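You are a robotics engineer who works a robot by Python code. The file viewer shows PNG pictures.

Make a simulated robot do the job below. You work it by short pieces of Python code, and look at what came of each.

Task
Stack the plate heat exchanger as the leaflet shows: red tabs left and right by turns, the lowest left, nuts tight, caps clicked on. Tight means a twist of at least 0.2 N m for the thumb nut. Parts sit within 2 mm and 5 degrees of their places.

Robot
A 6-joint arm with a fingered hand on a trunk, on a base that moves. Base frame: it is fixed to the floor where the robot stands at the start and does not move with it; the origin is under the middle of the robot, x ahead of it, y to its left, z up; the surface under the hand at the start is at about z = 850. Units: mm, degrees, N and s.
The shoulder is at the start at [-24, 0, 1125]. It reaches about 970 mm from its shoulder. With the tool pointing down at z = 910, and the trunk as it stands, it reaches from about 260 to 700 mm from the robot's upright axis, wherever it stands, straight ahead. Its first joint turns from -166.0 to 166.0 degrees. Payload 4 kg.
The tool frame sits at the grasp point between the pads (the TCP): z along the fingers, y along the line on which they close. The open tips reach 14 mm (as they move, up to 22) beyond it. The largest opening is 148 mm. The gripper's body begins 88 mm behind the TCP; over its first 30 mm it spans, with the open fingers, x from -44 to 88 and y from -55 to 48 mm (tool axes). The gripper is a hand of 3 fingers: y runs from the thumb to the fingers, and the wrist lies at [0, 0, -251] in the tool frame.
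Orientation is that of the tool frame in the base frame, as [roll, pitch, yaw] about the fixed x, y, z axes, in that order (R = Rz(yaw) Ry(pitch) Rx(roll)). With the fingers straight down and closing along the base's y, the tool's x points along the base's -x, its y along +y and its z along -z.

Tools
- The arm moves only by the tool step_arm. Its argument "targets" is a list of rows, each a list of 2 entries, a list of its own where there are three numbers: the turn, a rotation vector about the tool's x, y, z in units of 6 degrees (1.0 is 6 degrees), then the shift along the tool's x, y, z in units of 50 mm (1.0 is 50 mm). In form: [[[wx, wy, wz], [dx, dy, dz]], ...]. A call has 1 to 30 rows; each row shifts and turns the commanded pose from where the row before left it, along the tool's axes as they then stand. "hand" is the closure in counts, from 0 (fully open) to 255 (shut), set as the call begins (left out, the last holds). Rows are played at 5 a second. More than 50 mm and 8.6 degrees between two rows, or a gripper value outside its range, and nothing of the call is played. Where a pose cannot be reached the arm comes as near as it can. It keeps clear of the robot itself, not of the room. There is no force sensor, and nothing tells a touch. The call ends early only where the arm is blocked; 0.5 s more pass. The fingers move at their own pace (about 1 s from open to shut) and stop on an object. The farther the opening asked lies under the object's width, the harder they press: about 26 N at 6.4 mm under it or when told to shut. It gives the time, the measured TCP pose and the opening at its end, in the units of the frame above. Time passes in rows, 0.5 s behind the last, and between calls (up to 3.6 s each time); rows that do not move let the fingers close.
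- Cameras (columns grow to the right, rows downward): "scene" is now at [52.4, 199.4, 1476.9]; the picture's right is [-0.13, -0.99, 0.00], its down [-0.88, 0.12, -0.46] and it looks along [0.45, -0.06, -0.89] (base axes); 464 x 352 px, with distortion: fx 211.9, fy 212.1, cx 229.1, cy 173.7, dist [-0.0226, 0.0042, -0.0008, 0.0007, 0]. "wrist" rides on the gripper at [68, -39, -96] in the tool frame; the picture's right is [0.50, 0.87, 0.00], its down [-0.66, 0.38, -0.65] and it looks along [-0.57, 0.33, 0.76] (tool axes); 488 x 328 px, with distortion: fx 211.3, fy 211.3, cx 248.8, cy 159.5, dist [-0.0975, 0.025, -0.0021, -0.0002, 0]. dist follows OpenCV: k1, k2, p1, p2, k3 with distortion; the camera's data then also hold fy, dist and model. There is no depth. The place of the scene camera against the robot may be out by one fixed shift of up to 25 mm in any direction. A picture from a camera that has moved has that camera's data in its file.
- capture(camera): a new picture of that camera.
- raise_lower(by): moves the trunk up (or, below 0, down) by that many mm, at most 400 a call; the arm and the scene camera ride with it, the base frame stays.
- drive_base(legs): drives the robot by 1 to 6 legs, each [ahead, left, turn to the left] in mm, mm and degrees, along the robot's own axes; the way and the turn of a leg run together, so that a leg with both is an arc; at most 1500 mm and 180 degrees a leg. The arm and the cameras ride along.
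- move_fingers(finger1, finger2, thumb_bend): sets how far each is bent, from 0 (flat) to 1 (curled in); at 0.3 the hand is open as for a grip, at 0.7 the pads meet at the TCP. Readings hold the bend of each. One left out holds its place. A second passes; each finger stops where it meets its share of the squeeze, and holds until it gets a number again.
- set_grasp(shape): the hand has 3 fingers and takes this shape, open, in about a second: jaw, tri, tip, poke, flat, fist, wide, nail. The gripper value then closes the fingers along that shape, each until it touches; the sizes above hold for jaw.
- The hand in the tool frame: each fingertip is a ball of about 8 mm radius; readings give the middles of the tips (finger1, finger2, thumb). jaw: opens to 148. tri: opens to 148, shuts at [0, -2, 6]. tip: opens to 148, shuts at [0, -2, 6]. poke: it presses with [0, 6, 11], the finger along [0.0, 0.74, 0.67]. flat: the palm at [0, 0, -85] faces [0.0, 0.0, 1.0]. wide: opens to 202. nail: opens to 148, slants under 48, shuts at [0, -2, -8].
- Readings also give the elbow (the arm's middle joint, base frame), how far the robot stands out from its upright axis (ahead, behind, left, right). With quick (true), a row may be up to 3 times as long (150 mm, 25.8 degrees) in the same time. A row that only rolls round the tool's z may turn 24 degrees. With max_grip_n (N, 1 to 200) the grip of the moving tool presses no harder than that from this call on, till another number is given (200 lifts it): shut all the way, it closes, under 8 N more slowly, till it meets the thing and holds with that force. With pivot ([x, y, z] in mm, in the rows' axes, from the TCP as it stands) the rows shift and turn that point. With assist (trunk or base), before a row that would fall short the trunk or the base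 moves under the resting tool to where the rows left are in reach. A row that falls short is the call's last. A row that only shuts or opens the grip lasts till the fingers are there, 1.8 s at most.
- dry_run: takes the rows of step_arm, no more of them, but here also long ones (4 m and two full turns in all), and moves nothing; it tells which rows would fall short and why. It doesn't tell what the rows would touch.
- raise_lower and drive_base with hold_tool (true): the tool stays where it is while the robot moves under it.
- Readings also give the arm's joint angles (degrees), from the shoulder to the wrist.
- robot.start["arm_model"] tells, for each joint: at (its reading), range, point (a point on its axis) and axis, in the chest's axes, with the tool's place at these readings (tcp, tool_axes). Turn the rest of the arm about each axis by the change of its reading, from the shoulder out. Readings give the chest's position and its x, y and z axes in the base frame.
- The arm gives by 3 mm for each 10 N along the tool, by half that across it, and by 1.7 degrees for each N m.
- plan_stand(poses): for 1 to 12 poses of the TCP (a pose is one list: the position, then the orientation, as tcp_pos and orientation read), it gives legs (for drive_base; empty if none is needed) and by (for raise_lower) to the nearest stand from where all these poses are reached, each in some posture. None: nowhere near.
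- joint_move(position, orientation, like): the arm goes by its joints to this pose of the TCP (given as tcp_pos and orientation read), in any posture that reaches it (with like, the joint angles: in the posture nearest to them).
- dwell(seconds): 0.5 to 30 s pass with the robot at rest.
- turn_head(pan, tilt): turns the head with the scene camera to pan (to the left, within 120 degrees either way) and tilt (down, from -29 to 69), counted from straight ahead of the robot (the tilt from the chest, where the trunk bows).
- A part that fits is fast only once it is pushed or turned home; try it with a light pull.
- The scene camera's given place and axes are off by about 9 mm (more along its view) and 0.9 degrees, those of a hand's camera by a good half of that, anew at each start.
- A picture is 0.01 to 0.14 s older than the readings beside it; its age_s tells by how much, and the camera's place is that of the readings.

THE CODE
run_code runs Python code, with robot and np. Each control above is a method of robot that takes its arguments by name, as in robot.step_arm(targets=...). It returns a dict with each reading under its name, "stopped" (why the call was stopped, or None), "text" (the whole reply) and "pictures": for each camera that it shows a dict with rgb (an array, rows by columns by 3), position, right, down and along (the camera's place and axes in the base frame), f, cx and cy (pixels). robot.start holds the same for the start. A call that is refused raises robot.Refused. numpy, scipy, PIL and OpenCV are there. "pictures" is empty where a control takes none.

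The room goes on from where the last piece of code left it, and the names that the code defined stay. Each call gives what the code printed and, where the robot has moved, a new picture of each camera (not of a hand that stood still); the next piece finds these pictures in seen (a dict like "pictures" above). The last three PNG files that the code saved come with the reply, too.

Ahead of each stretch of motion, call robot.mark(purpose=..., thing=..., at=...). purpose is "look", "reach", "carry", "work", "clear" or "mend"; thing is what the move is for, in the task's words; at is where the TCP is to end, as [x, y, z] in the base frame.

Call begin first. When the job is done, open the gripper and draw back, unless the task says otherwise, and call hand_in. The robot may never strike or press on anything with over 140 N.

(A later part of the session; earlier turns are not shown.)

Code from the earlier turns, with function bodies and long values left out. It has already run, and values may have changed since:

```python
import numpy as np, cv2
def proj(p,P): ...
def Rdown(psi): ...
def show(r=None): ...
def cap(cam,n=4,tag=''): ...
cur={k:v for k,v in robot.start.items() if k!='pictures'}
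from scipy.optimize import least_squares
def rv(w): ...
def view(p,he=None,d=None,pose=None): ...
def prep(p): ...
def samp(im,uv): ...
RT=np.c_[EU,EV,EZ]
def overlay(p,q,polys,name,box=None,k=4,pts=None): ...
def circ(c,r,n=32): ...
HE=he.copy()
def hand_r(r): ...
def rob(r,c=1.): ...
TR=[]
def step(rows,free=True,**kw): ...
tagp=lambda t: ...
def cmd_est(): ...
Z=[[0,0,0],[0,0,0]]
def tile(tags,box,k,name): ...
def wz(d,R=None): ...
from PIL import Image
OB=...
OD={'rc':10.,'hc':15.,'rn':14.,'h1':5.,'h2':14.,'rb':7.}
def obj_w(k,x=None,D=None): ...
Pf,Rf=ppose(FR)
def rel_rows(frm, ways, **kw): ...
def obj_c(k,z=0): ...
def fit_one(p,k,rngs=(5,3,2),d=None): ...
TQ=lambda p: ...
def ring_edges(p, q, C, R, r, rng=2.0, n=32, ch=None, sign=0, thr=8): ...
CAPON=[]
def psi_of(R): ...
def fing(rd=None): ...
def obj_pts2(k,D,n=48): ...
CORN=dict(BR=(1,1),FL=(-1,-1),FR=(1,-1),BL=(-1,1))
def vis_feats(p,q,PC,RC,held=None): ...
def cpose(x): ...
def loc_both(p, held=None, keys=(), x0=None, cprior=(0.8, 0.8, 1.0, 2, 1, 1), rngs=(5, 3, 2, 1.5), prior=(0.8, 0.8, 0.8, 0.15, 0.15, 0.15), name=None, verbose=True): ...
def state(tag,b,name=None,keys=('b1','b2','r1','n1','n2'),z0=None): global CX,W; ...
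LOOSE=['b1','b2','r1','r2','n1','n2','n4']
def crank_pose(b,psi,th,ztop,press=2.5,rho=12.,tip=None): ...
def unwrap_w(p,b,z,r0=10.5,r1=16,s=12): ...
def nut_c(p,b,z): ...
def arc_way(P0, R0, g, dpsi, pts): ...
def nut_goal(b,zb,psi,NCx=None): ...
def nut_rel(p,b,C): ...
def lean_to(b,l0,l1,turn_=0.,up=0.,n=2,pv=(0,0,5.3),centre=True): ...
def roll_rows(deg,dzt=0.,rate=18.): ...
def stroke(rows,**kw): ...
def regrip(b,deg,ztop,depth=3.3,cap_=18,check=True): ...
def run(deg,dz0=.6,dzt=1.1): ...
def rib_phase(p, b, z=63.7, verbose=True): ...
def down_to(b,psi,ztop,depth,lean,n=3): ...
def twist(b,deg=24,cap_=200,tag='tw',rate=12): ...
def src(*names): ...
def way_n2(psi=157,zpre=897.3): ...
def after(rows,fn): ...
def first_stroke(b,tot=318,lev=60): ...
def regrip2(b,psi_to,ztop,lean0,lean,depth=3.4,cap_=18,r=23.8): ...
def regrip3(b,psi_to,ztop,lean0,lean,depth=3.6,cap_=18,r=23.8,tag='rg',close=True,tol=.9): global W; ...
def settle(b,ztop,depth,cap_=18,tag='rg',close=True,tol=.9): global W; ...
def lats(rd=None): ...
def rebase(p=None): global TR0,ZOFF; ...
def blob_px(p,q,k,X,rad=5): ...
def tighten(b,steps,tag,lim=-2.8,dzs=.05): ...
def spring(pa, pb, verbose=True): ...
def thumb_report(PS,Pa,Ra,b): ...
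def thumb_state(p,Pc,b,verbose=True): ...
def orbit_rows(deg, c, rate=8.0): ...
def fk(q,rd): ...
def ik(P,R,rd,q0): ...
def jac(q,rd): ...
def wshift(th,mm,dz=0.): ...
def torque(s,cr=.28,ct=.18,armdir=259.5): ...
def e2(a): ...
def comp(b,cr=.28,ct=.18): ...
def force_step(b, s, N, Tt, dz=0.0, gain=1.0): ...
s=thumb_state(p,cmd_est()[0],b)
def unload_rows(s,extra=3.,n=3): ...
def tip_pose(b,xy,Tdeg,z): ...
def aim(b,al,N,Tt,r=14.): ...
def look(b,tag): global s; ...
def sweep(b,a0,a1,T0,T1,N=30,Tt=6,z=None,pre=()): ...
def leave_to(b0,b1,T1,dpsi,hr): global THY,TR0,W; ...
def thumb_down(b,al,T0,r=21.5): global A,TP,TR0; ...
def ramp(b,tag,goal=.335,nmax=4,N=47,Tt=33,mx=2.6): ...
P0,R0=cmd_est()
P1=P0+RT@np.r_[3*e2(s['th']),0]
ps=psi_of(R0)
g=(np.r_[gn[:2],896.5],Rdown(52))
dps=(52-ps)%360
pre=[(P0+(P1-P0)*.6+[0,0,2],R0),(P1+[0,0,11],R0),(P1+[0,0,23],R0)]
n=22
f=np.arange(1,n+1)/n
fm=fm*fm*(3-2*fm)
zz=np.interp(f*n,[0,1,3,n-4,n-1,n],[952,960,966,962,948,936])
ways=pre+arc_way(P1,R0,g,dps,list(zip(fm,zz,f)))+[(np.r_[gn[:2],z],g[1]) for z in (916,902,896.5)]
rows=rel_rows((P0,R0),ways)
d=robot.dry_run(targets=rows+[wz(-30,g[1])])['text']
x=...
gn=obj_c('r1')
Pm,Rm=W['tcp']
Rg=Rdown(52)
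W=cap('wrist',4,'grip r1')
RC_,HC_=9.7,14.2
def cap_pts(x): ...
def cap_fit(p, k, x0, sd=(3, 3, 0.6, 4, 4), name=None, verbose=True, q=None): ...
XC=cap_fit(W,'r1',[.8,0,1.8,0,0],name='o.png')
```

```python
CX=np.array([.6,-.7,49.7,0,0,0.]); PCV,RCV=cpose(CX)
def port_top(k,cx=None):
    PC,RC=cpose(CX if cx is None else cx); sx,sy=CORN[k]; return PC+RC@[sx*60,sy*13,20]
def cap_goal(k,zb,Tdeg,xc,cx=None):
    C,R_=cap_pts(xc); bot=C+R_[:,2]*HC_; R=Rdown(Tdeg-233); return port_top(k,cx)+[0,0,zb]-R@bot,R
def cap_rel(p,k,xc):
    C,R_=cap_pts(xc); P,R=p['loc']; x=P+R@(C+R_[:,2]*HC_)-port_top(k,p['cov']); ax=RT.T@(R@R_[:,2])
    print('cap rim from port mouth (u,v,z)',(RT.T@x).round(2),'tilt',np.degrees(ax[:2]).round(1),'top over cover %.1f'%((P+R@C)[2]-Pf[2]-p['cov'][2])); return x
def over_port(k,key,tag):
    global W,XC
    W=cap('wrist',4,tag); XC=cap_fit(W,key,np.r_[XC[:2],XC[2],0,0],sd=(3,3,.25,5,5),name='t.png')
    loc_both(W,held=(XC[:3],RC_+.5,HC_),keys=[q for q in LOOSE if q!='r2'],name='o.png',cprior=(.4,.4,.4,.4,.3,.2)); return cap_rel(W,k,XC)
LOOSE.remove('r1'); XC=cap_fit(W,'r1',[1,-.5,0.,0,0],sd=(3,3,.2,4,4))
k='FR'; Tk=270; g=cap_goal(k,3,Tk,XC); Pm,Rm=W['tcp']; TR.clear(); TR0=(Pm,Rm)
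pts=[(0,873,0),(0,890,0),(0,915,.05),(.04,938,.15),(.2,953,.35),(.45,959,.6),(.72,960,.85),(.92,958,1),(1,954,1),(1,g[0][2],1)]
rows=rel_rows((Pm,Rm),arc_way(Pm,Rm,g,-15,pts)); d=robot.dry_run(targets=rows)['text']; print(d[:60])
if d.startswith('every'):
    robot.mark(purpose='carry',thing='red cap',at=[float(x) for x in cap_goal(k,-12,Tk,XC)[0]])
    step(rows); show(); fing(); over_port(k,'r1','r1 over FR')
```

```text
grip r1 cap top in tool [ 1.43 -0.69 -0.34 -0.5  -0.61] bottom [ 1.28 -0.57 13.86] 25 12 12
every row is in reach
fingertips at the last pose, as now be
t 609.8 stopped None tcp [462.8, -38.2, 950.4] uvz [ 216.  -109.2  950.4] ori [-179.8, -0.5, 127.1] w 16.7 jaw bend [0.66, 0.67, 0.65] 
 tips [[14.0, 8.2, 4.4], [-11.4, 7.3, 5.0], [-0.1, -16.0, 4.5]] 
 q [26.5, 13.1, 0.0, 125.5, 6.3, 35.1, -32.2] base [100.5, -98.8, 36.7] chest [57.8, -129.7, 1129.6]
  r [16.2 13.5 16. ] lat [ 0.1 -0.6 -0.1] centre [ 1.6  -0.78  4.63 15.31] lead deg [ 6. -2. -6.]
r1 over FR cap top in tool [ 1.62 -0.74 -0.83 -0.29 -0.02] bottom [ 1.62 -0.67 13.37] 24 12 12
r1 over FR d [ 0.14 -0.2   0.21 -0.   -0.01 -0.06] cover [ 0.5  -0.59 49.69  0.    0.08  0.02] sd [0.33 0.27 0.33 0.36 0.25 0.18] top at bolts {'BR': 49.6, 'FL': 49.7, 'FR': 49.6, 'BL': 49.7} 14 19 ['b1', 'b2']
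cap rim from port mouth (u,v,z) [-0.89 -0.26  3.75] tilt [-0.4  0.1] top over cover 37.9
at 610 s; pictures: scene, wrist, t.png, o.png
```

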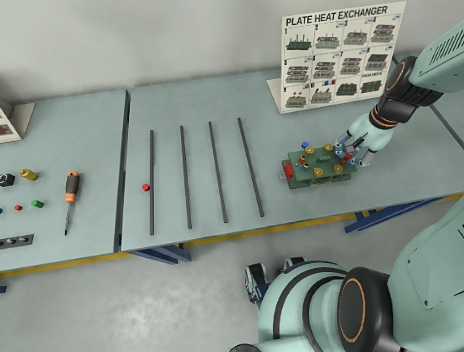

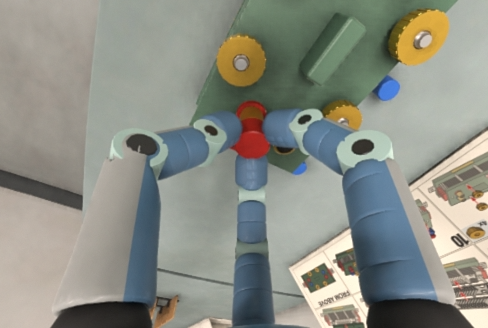

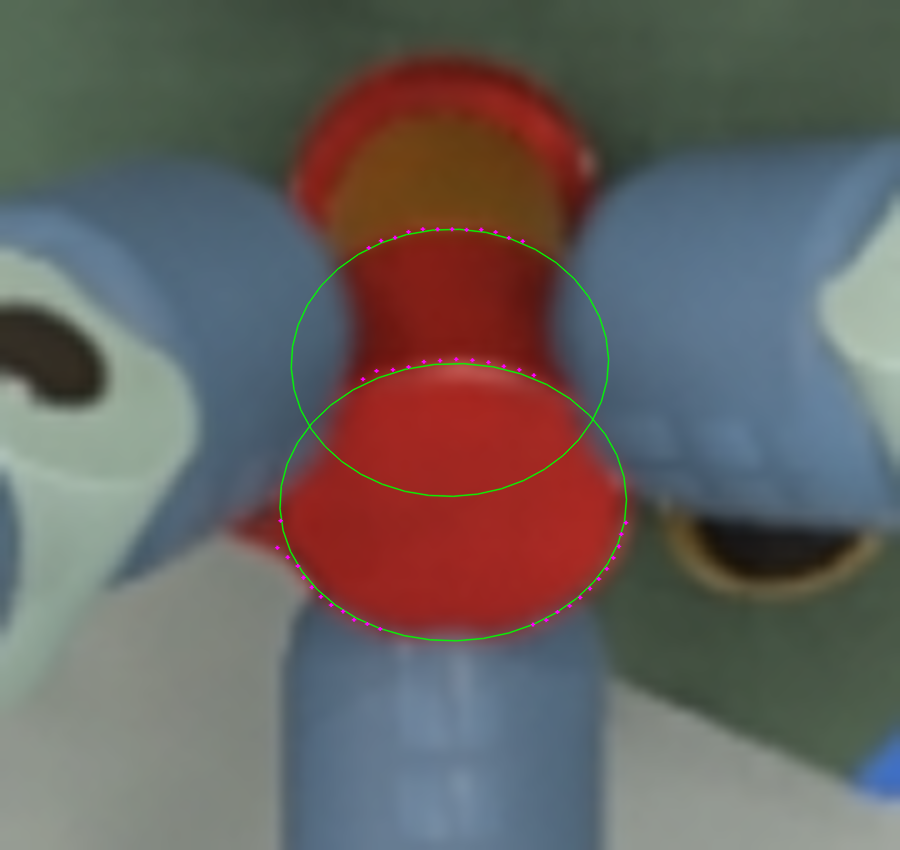

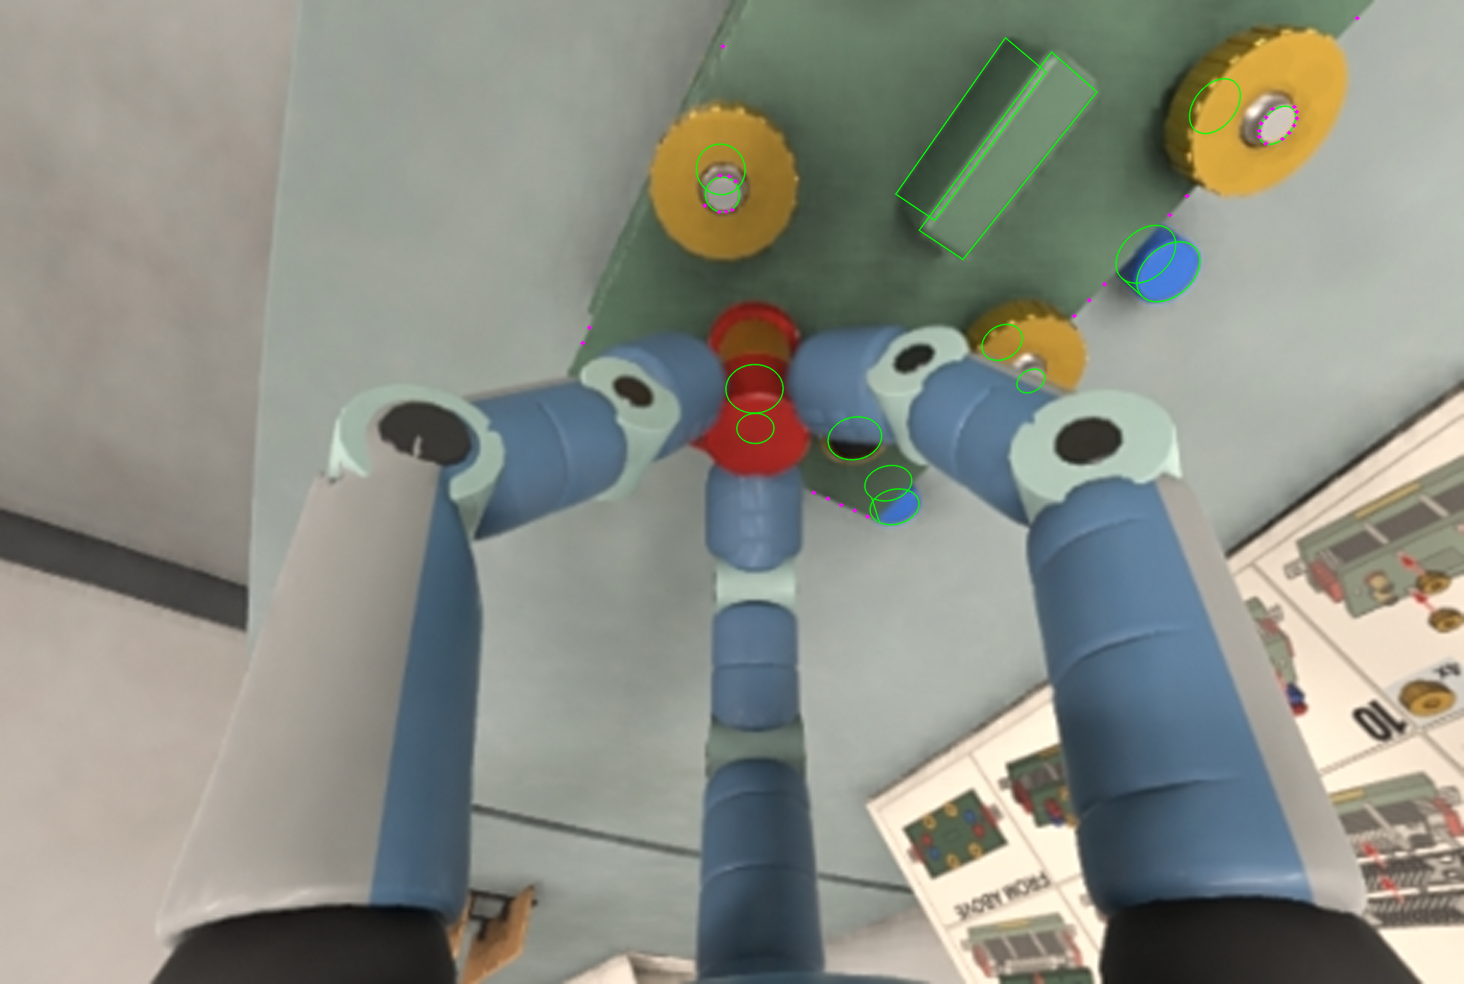

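```python
XC=np.array([1.35,-.55,-.35,0,0]); CAPON.append('FR')
TR.clear(); TR0=W['loc']
ways=[cap_goal(k,zb,Tk,XC,W['cov']) for zb in (2.5,0,-4,-8,-11)]
step(rel_rows(W['loc'],ways),free=False); fing()
def cap_state(k,key,tag,name='t.png'):
    global W
    W=cap('wrist',4,tag); loc_both(W,held=(XC[:3],RC_+.5,HC_),keys=[q for q in LOOSE if q!='r2'],cprior=(.3,.3,.3,.3,.3,.2),verbose=False); P,R=W['loc']; pt=port_top(k,W['cov'])
    best=None
    # the cap is taken to sit on the port's axis: find its height
    for z0 in np.arange(1,12.1,1.):
        c=R.T@(pt+[0,0,z0]-P); q=TQ(W); f=W['rgbf']; ch=(f[...,0]-np.maximum(f[...,1],f[...,2])) if key[0]=='r' else (f[...,2]-(f[...,0]+f[...,1])/2)
        uv=proj(q,np.r_[circ(c,RC_-1.2),circ(c+[0,0,HC_-1],RC_-1.2)]).astype(np.float32); uo=proj(q,circ(c,RC_+1.5)).astype(np.float32)
        sc=samp(ch,uv).mean()
        if best is None or sc>best[0]: best=(sc,z0,c)
    x=cap_fit(W,key,np.r_[best[2],0,0],sd=(.15,.15,5,3,3),name=name,verbose=False); C=P+R@x[:3]
    print(tag,'cap top over cover %.2f'%(C[2]-Pf[2]-W['cov'][2]),'off axis',(RT.T@(C-pt))[:2].round(2),'in tool',x.round(2),'| actual-cmd',(RT.T@(P-cmd_est()[0])).round(2),'read z',cur['tcp_pos'][2]); return C[2]-Pf[2]-W['cov'][2]
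h=cap_state(k,'r1','r1 on FR')
```

```text
r [13.3  9.9 13.1] lat [ 0.5 -0.5  0.1] centre [ 2.13 -1.02  3.43 12.25] lead deg [ 12.  -2. -10.]
r1 on FR cap top over cover 32.50 off axis [ 0.04 -0.39] in tool [ 1.86 -0.65 -4.74  2.58 -0.92] | actual-cmd [ 0.6  -0.39  5.02] read z 941.6
at 611 s; pictures: scene, wrist, t.png
```

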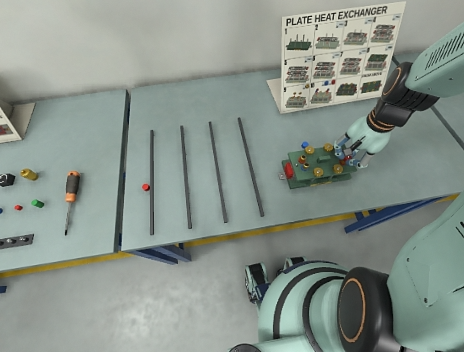

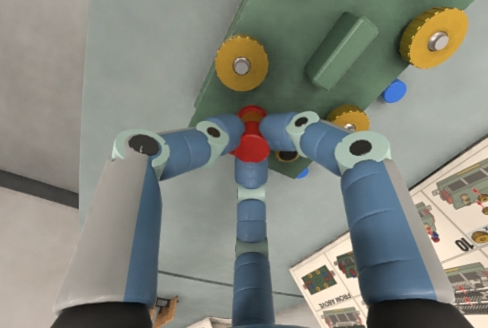

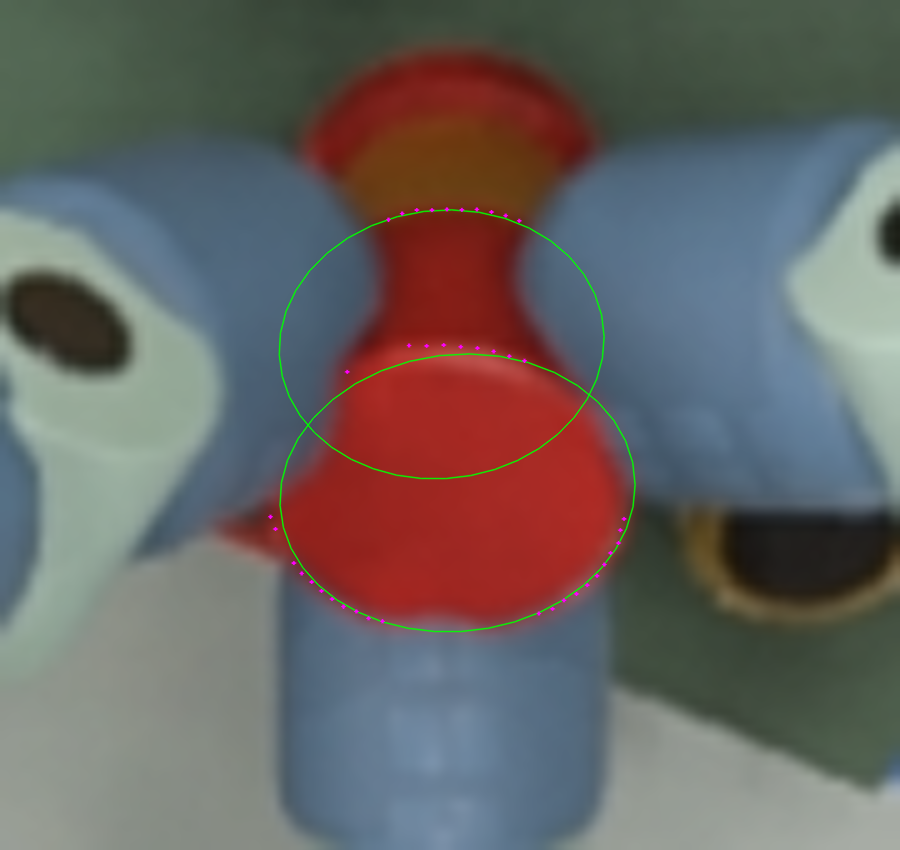

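```python
ims=[]
for t,box in [('r1 over FR',(280,215,488,328)),('above BR',(190,215,398,328)),('BL t1',(280,170,488,283)),('BL open5',(130,215,338,328)),('BL after th',(280,160,488,273)),('BR A',(190,215,398,328))]:
    ims.append(Image.fromarray(tagp(t)['rgb']).crop(box).rotate(180).resize((832,452),Image.LANCZOS))
o=Image.new('RGB',(1664,1356))
for i,m in enumerate(ims): o.paste(m,((i%2)*832,(i//2)*452))
o.save('u.png')
S=cap('scene',8,'S cap1'); Image.fromarray(S['rgb']).crop((275,0,405,210)).resize((910,1470),Image.LANCZOS).save('s.png')
```

```text
at 611 s; pictures: u.png, s.png
```

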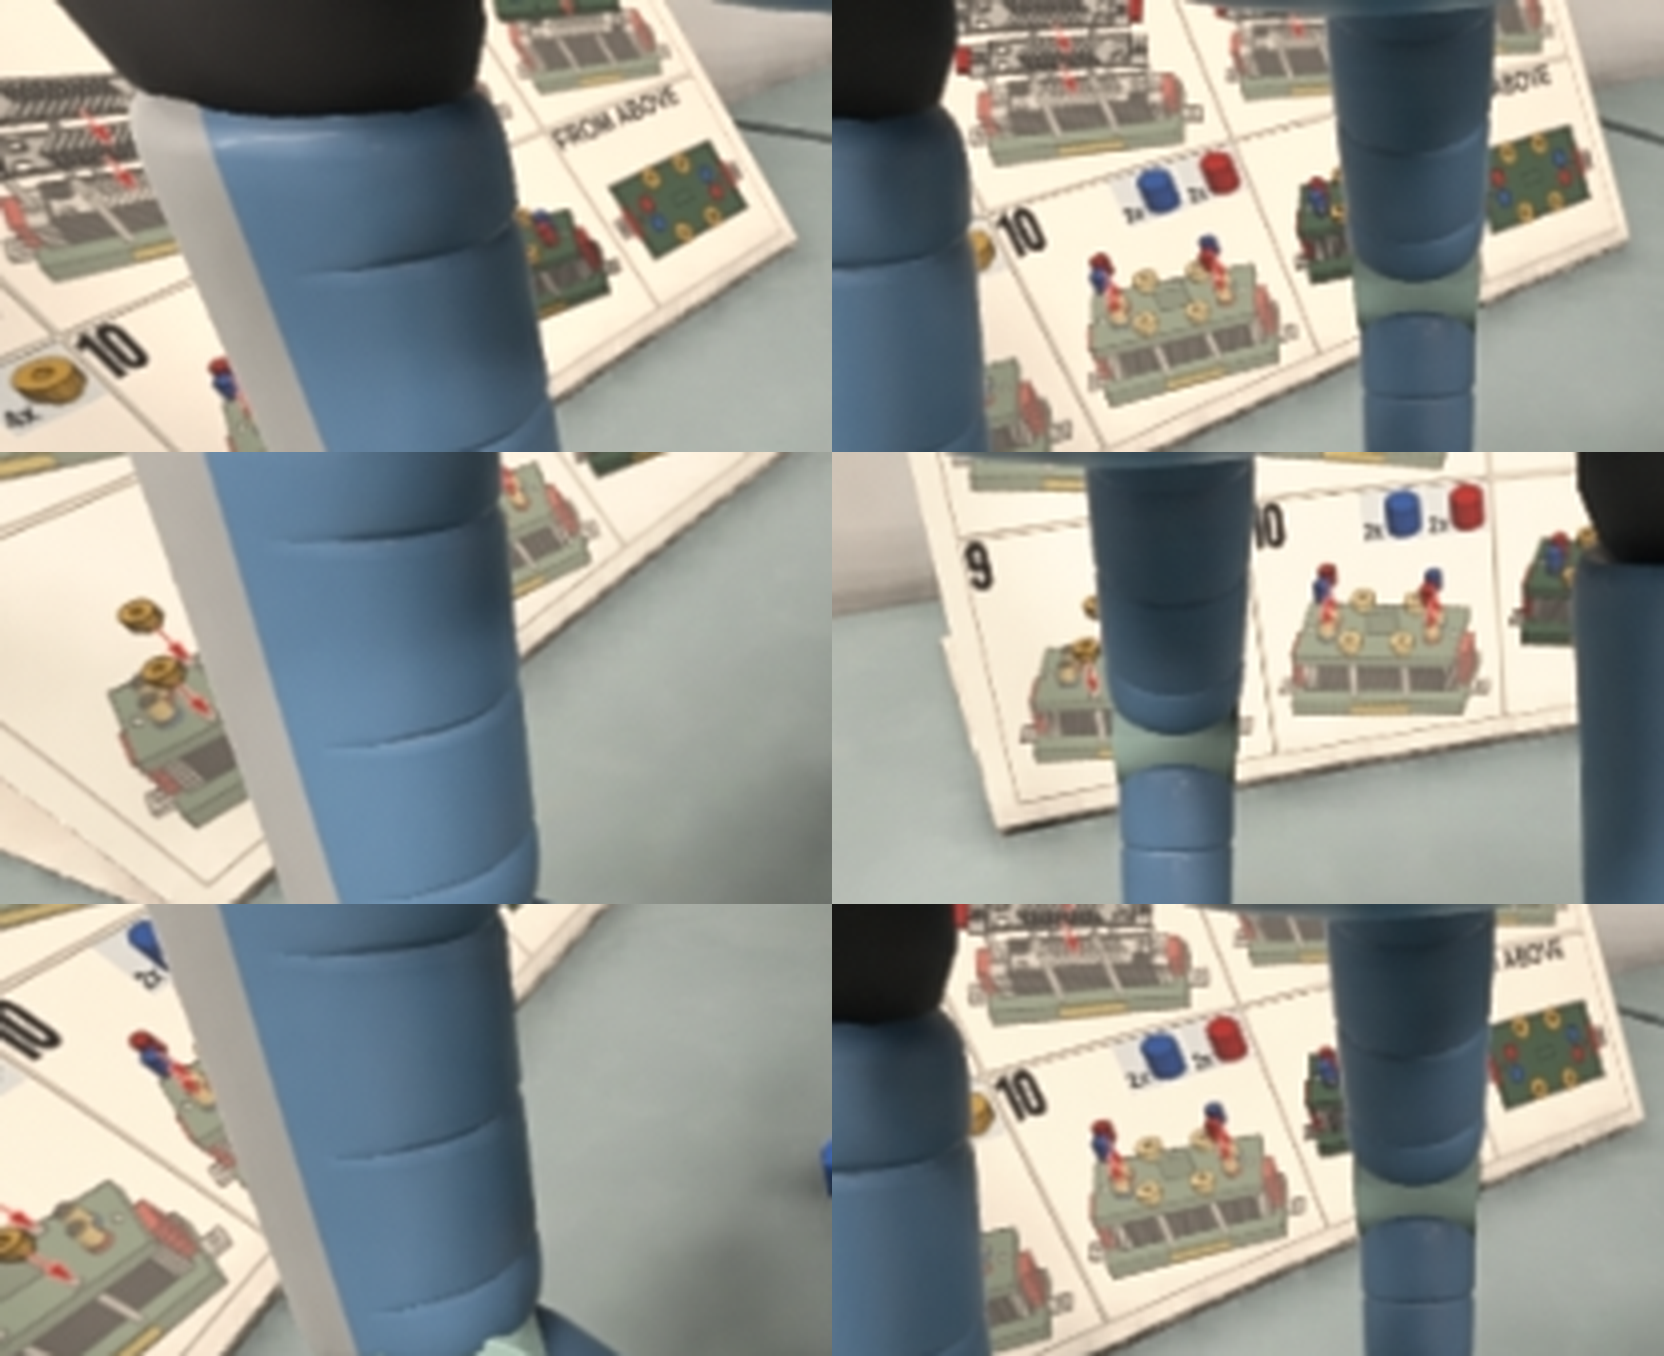

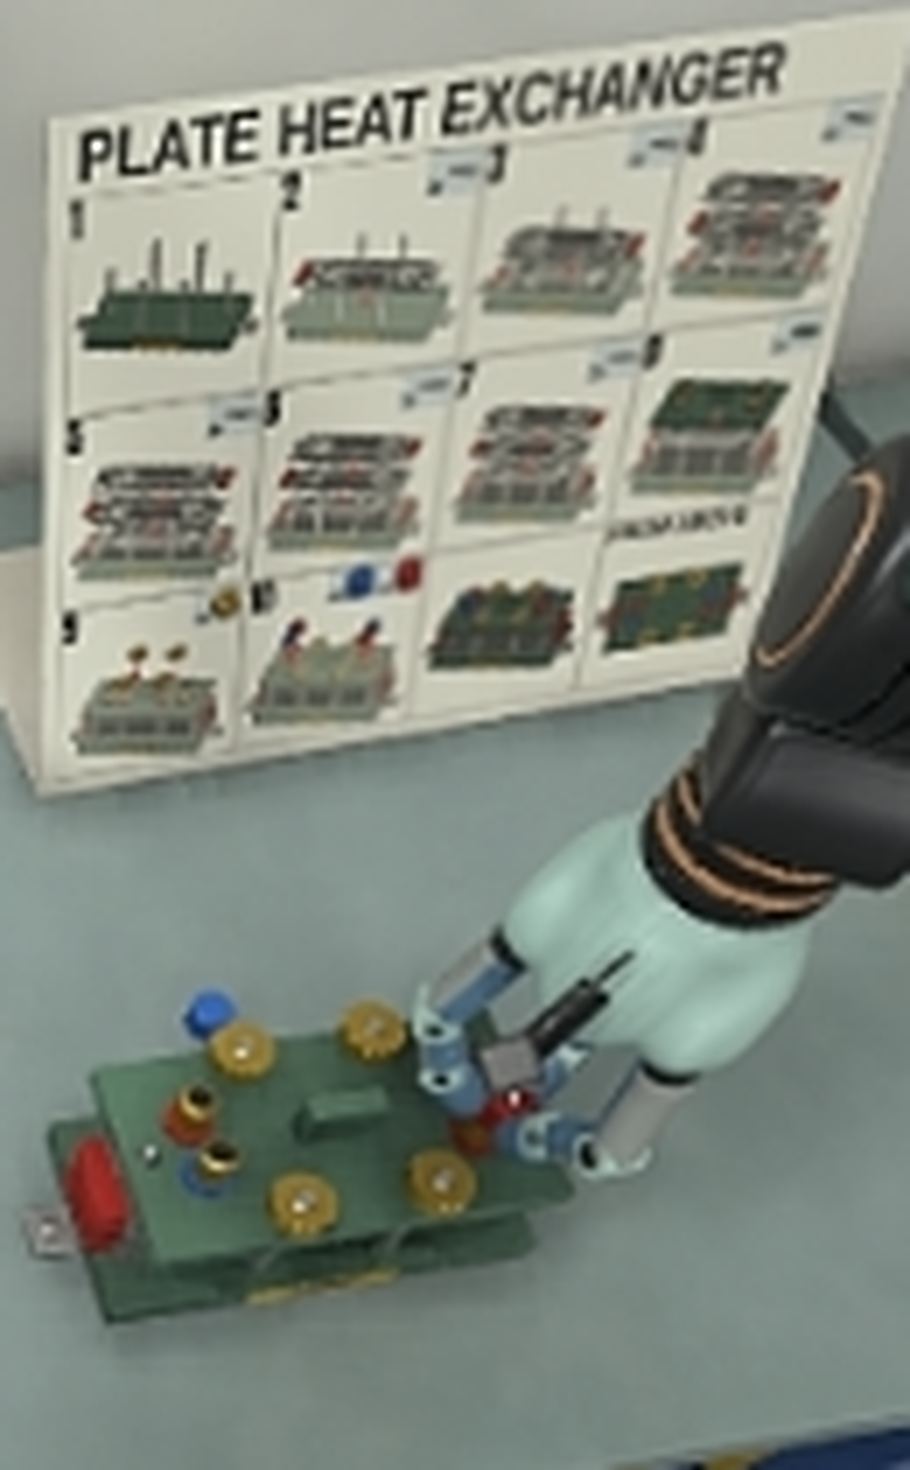

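```python
ims=[]
for t,box in [('BL t1',(300,265,360,320)),('BL t1 held52',(300,265,360,320)),('BL th end',(330,255,390,310)),('BL tp+48',(300,265,360,320)),('BR p1a',(285,250,345,305)),('BR p1b',(315,245,375,300))]:
    ims.append(Image.fromarray(tagp(t)['rgb']).crop(box).rotate(180).resize((540,495),Image.LANCZOS))
o=Image.new('RGB',(1620,990))
for i,m in enumerate(ims): o.paste(m,((i%3)*540,(i//3)*495))
o.save('u.png')
W=cap('wrist',12,'r1 on FR b'); f=W['rgbf'][95:175,210:300]; im=np.clip((f/255)**.7*255*1.15,0,255).astype(np.uint8)
f0=tagp('r1 over FR')['rgbf'][95:175,210:300]; im0=np.clip((f0/255)**.7*255*1.15,0,255).astype(np.uint8)
Image.fromarray(np.concatenate([im0,im],1)).resize((1620,720),Image.BICUBIC).save('t.png')
```

```text
at 611 s; pictures: u.png, t.png
```

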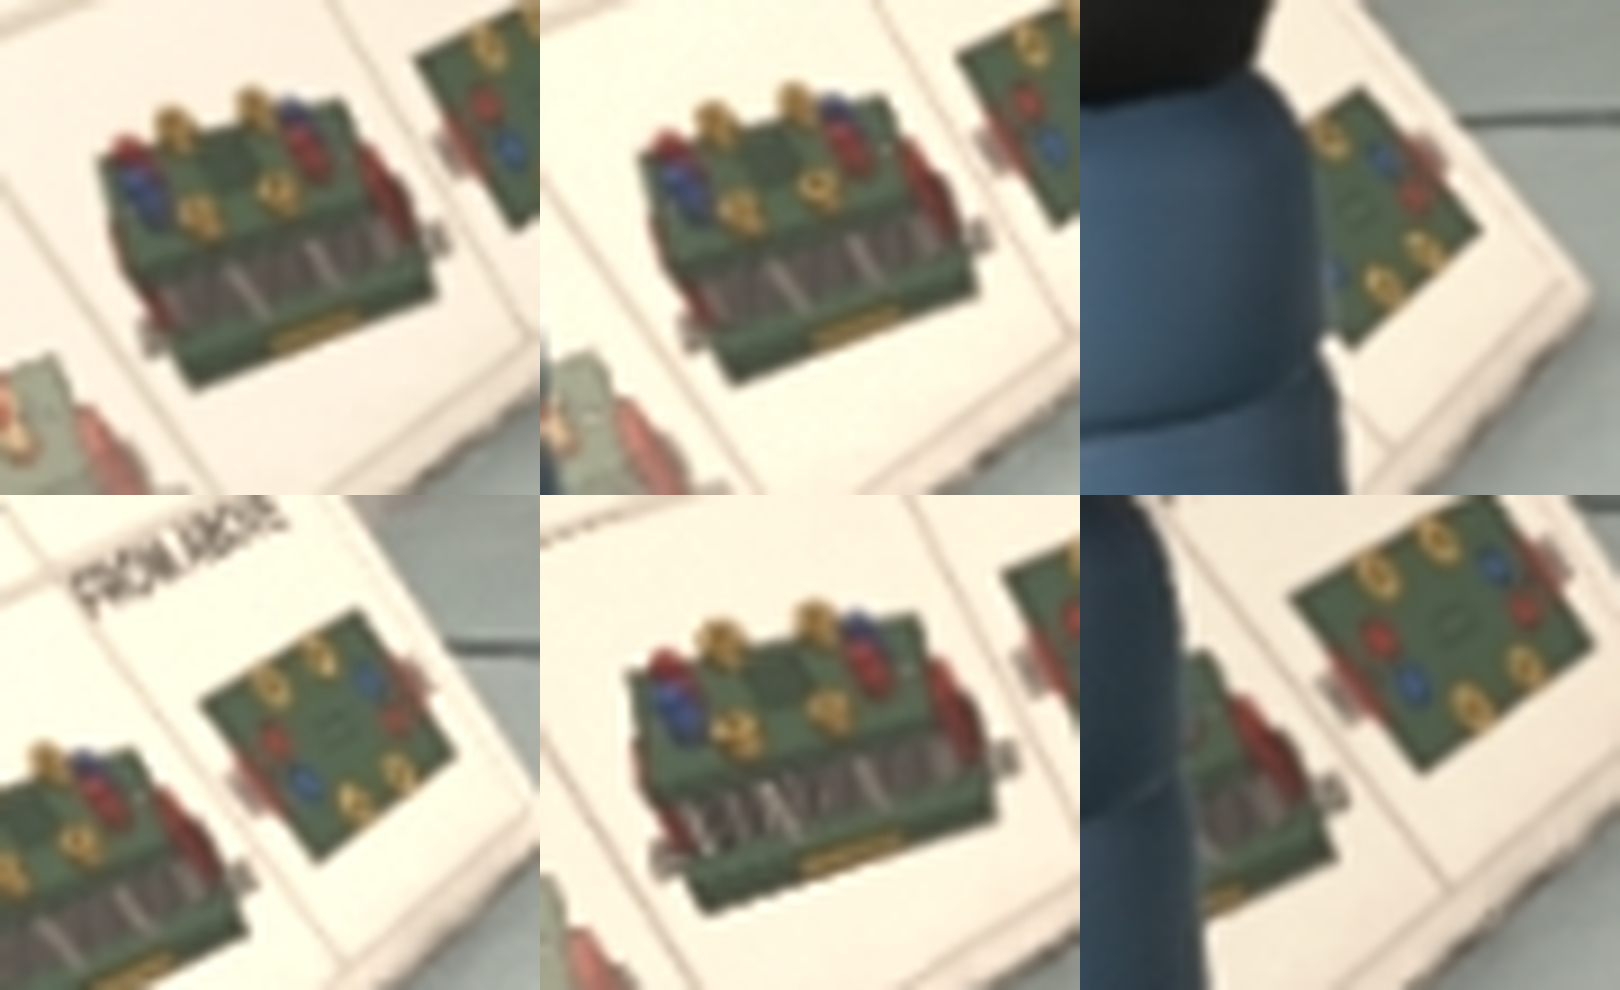

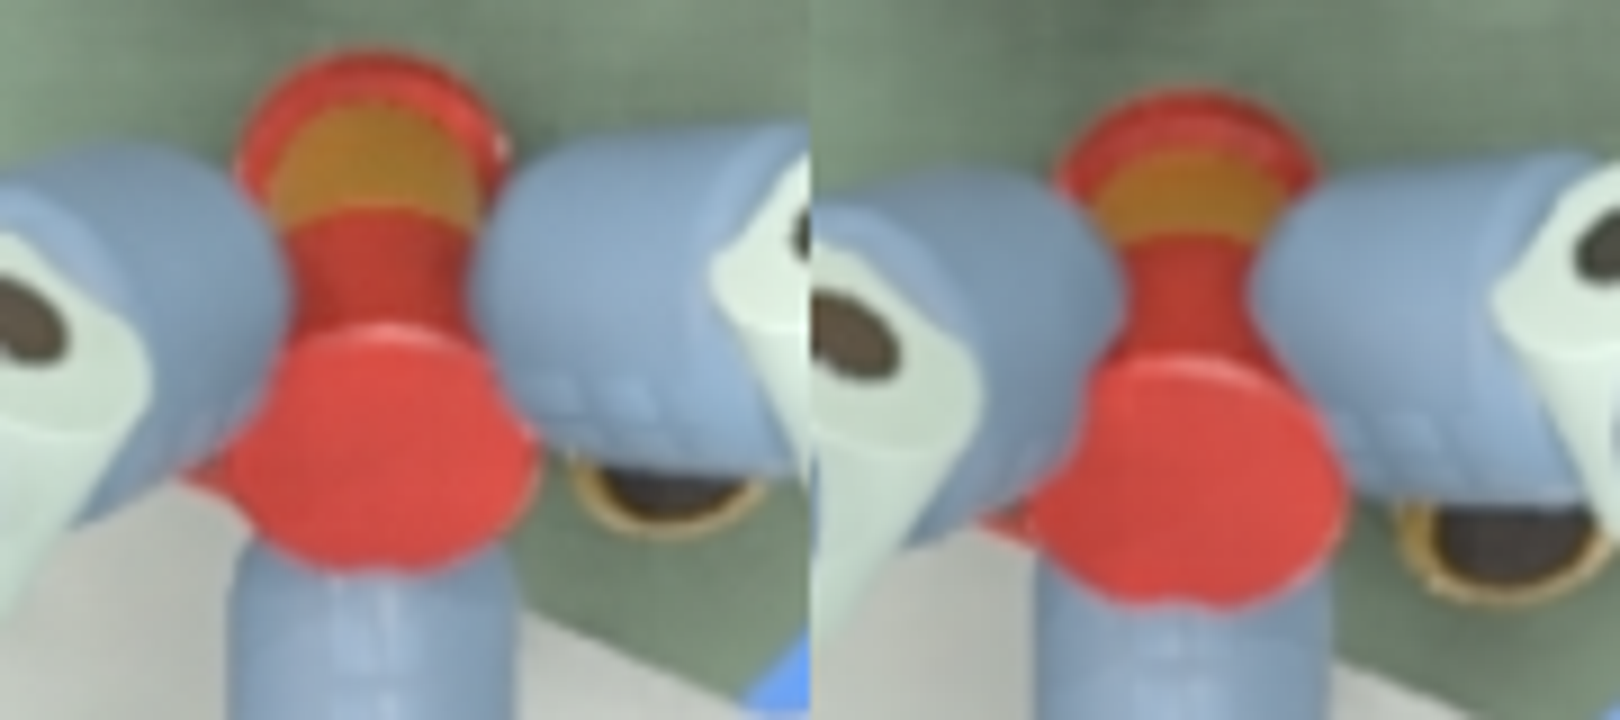

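```python
P0,R0=cmd_est(); pt=port_top(k)
robot.mark(purpose='work',thing='red cap',at=[float(x) for x in pt+[0,0,14]])
Pg=np.r_[pt[:2],pt[2]+12.5+14+3.]
step(rel_rows((P0,R0),[(P0+[0,0,4],R0),(P0+[0,0,9],R0),(Pg-[0,0,6],R0),(Pg,R0)]),free=False,hand=hand_r(22)); fing()
h=cap_state(k,'r1','r1 free'); TR.clear(); TR0=W['loc']
```

```text
r [22.  20.8 20.6] lat [-0.5 -1.   0.5] centre [ 0.7   0.54  6.43 21.14] lead deg [-2. -1. -1.]
r1 free cap top over cover 23.23 off axis [-0.22  0.18] in tool [ 0.44  0.04 26.71 -3.71 -1.02] | actual-cmd [ 0.09 -0.01  0.44] read z 963.6
at 612 s; pictures: scene, wrist, t.png
```

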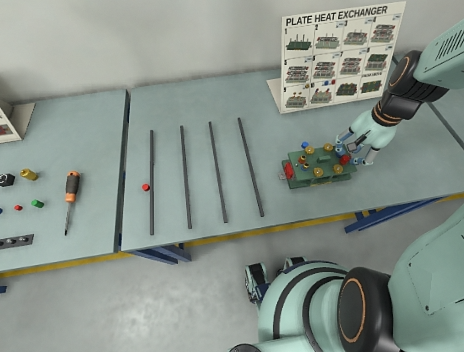

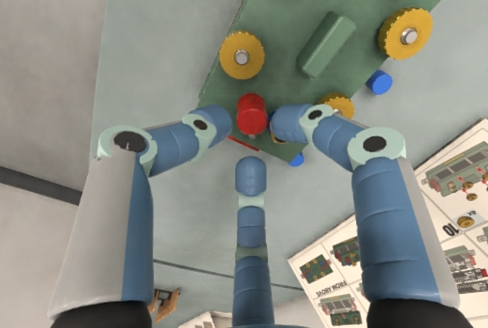

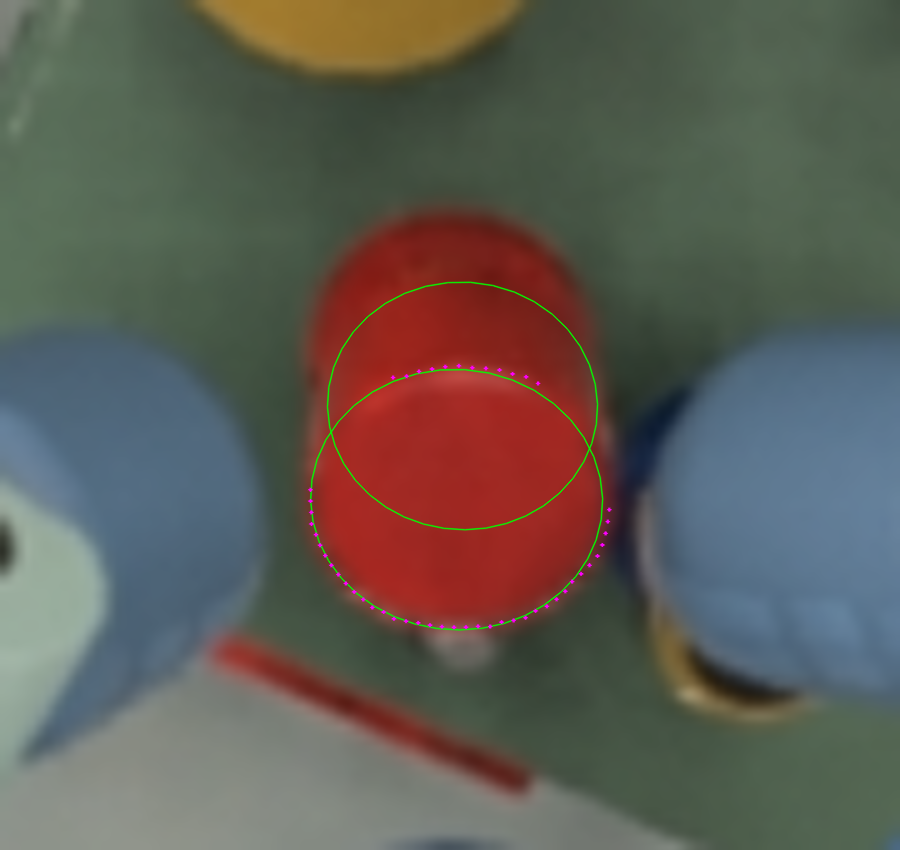

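```python
Wfree=W; P0,R0=cmd_est(); pt=port_top(k,W['cov']); Rg=Rdown(Tk-233)
def at(z): return np.r_[pt[:2],z],Rg
step(rel_rows((P0,R0),[at(960),at(956),at(952),at(947),at(942),at(938)]),free=False,hand=255,max_grip_n=200); fing(); print(cur['fingertips'])
p=cap('wrist',3,'r1 press1'); loc_both(p,held=(np.array([0,0,12.]),RC_+.5,HC_),keys=['b1','b2'],verbose=False); print('actual-cmd',(RT.T@(p['loc'][0]-cmd_est()[0])).round(2),'z',p['loc'][0][2].round(1),cur['tcp_pos'][2],cur['stopped'])
Image.fromarray(p['rgb']).crop((205,85,295,175)).resize((900,900),Image.BICUBIC).save('t.png')
```

```text
r [11.5 11.1  8.8] lat [0.7 0.8 0.2] centre [ 0.11  1.76  6.37 10.56] lead deg [-4. 13.  0.]
[[9.6, 6.4, 6.5], [-10.0, 4.8, 6.6], [0.2, -8.8, 6.0]]
actual-cmd [ 0.03  1.13 11.24] z 949.2 949.5 None
at 614 s; pictures: scene, wrist, t.png
```

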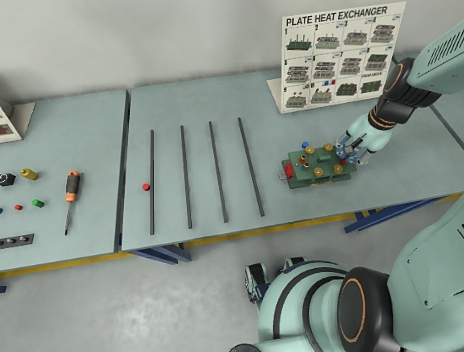

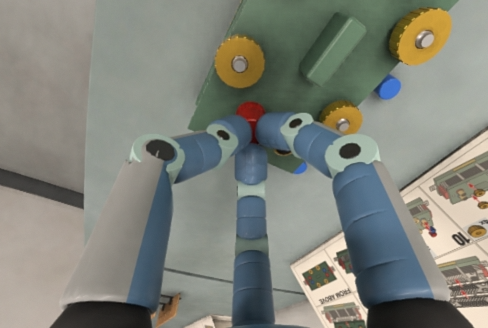

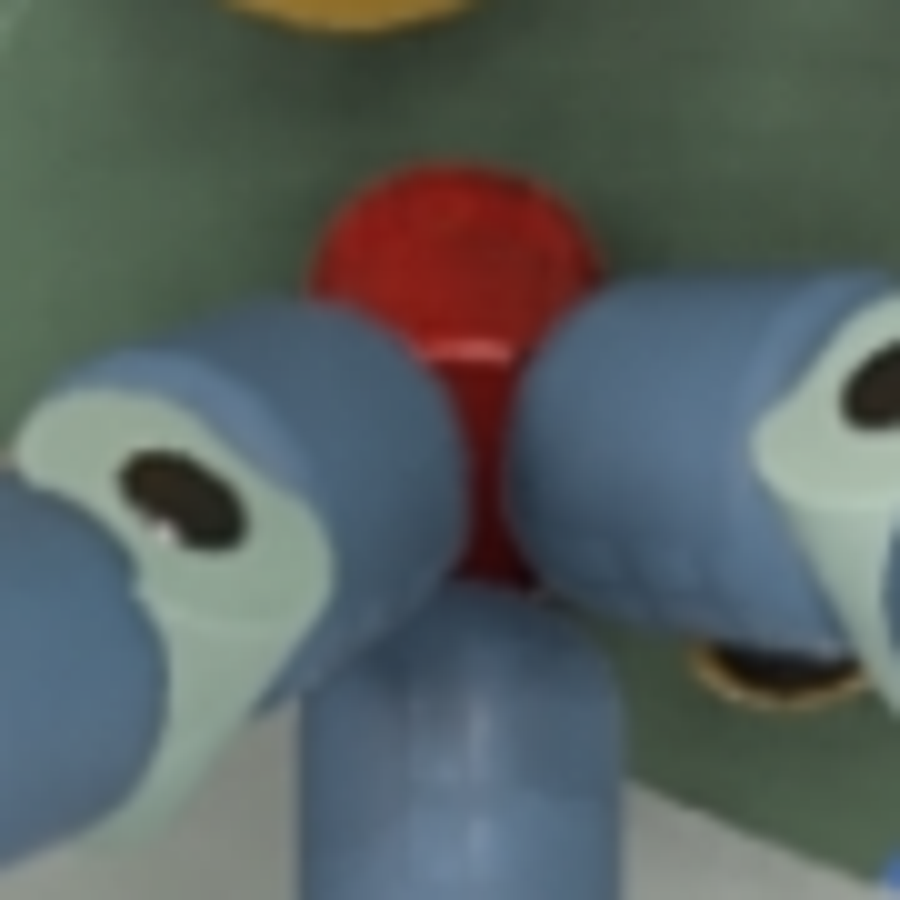

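```python
def rim_h(p,k,key,z0):
    # height of the cap's top over the cover, from its rims, the cap taken on the port's axis
    P,R=p['loc']; pt=port_top(k,p['cov']); c=R.T@(pt+[0,0,z0-20]-P)
    x=cap_fit(p,key,np.r_[c,0,0],sd=(.05,.05,5,.3,.3),verbose=False); return (P+R@x[:3])[2]-Pf[2]-p['cov'][2]
print('free %.2f pressed %.2f'%(rim_h(Wfree,k,'r1',23.2),rim_h(p,k,'r1',22.5)))
step(rel_rows(cmd_est(),[at(945),at(952.5)]),free=False)
step(rel_rows(cmd_est(),[at(952.5),at(945),at(938.8)]),free=False,hand=hand_r(22)); fing()
h0=cap_state(k,'r1','r1 pressed'); print('rim %.2f'%rim_h(W,k,'r1',22.3)); W0=W
```

```text
free 23.19 pressed 22.71
  r [21.8 22.7 20.8] lat [-1.1 -0.2 -0.2] centre [-0.5   1.    6.37 21.8 ] lead deg [-6.  1.  1.]
r1 pressed cap top over cover 22.46 off axis [-0.11 -0.07] in tool [ 1.25  0.09  2.85 -1.16 -3.18] | actual-cmd [ 1.08 -0.02  0.34] read z 938.0
rim 22.76
at 616 s; pictures: scene, wrist, t.png
```

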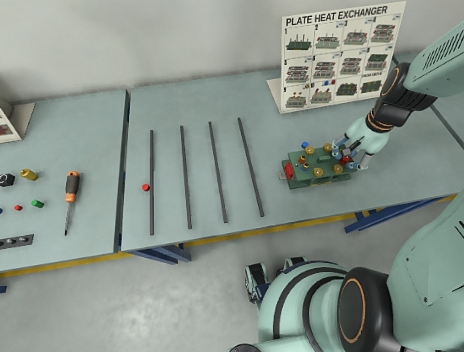

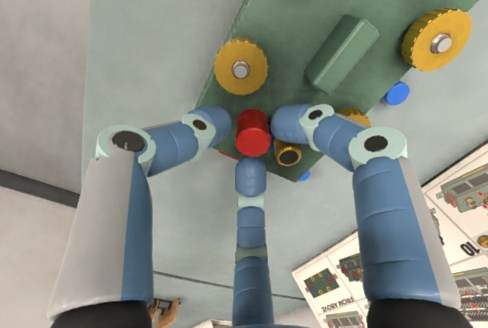

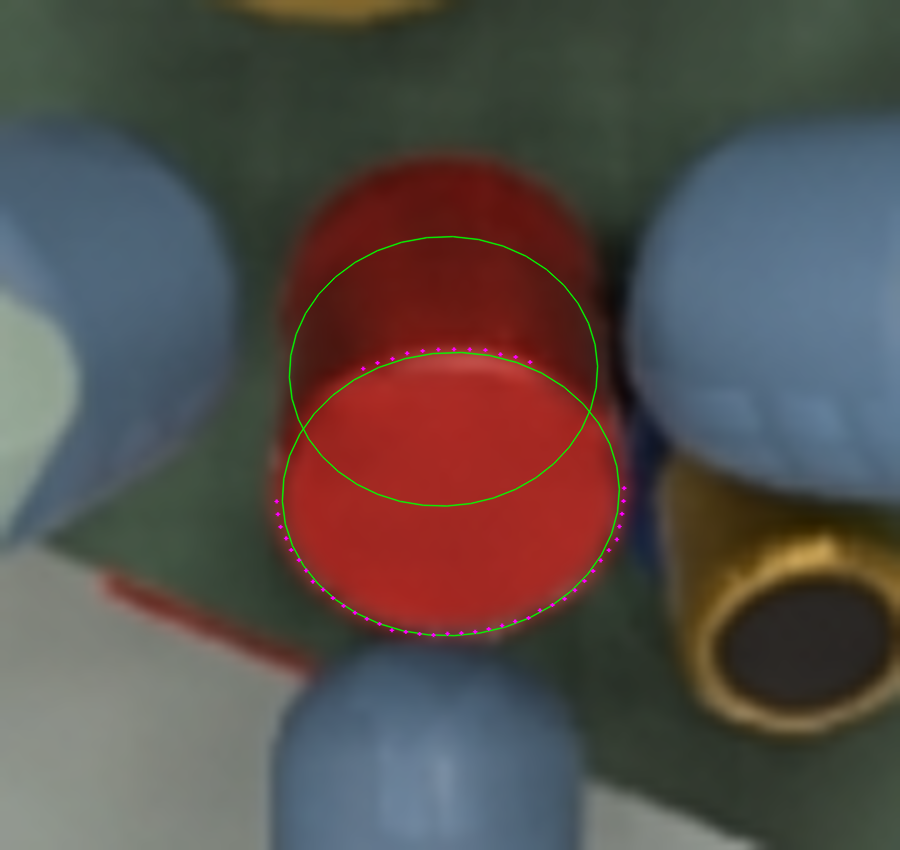

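```python
def pull(k,key,tag,h0,lift=4.):
    global W
    robot.mark(purpose='work',thing=('red' if key[0]=='r' else 'blue')+' cap',at=[float(x) for x in cmd_est()[0]+[0,0,lift]])
    step([Z,Z],free=False,hand=255,max_grip_n=5); fing(); z0=cur['tcp_pos'][2]
    step([wz(lift/2),wz(lift/2)],free=False); fing()
    W=cap('wrist',4,tag); loc_both(W,held=(np.array([0,0,2.]),RC_+.5,HC_),keys=[q for q in LOOSE if q!='r2'],cprior=(.3,.3,.3,.3,.3,.2),verbose=False)
    h=rim_h(W,k,key,h0+.5); P,R=W['loc']; print('cap top %.2f (was %.2f)'%(h,h0),'actual-cmd',(RT.T@(P-cmd_est()[0])).round(2),'hand z %.1f'%P[2],'read',z0,cur['tcp_pos'][2]); return h
print('hand z before %.1f'%W0['loc'][0][2]); h=pull(k,'r1','r1 pull',22.76)
tile(['r1 pressed','r1 pull'],(205,90,295,175),8,'t.png')
```

```text
hand z before 939.1
  r [18.3 16.3 15.3] lat [-0.3 -0.2  0.4] centre [ 1.15  1.35  5.7  16.66] lead deg [-3.  5. -3.]
  r [17.6 16.2 15.3] lat [-1.3 -1.3  0.4] centre [ 0.87  1.1   5.83 16.41] lead deg [-6.  0. -2.]
cap top 22.43 (was 22.76) actual-cmd [ 1.06  0.35 -1.91] hand z 940.9 read 937.7 940.1
at 618 s; pictures: scene, wrist, t.png
```

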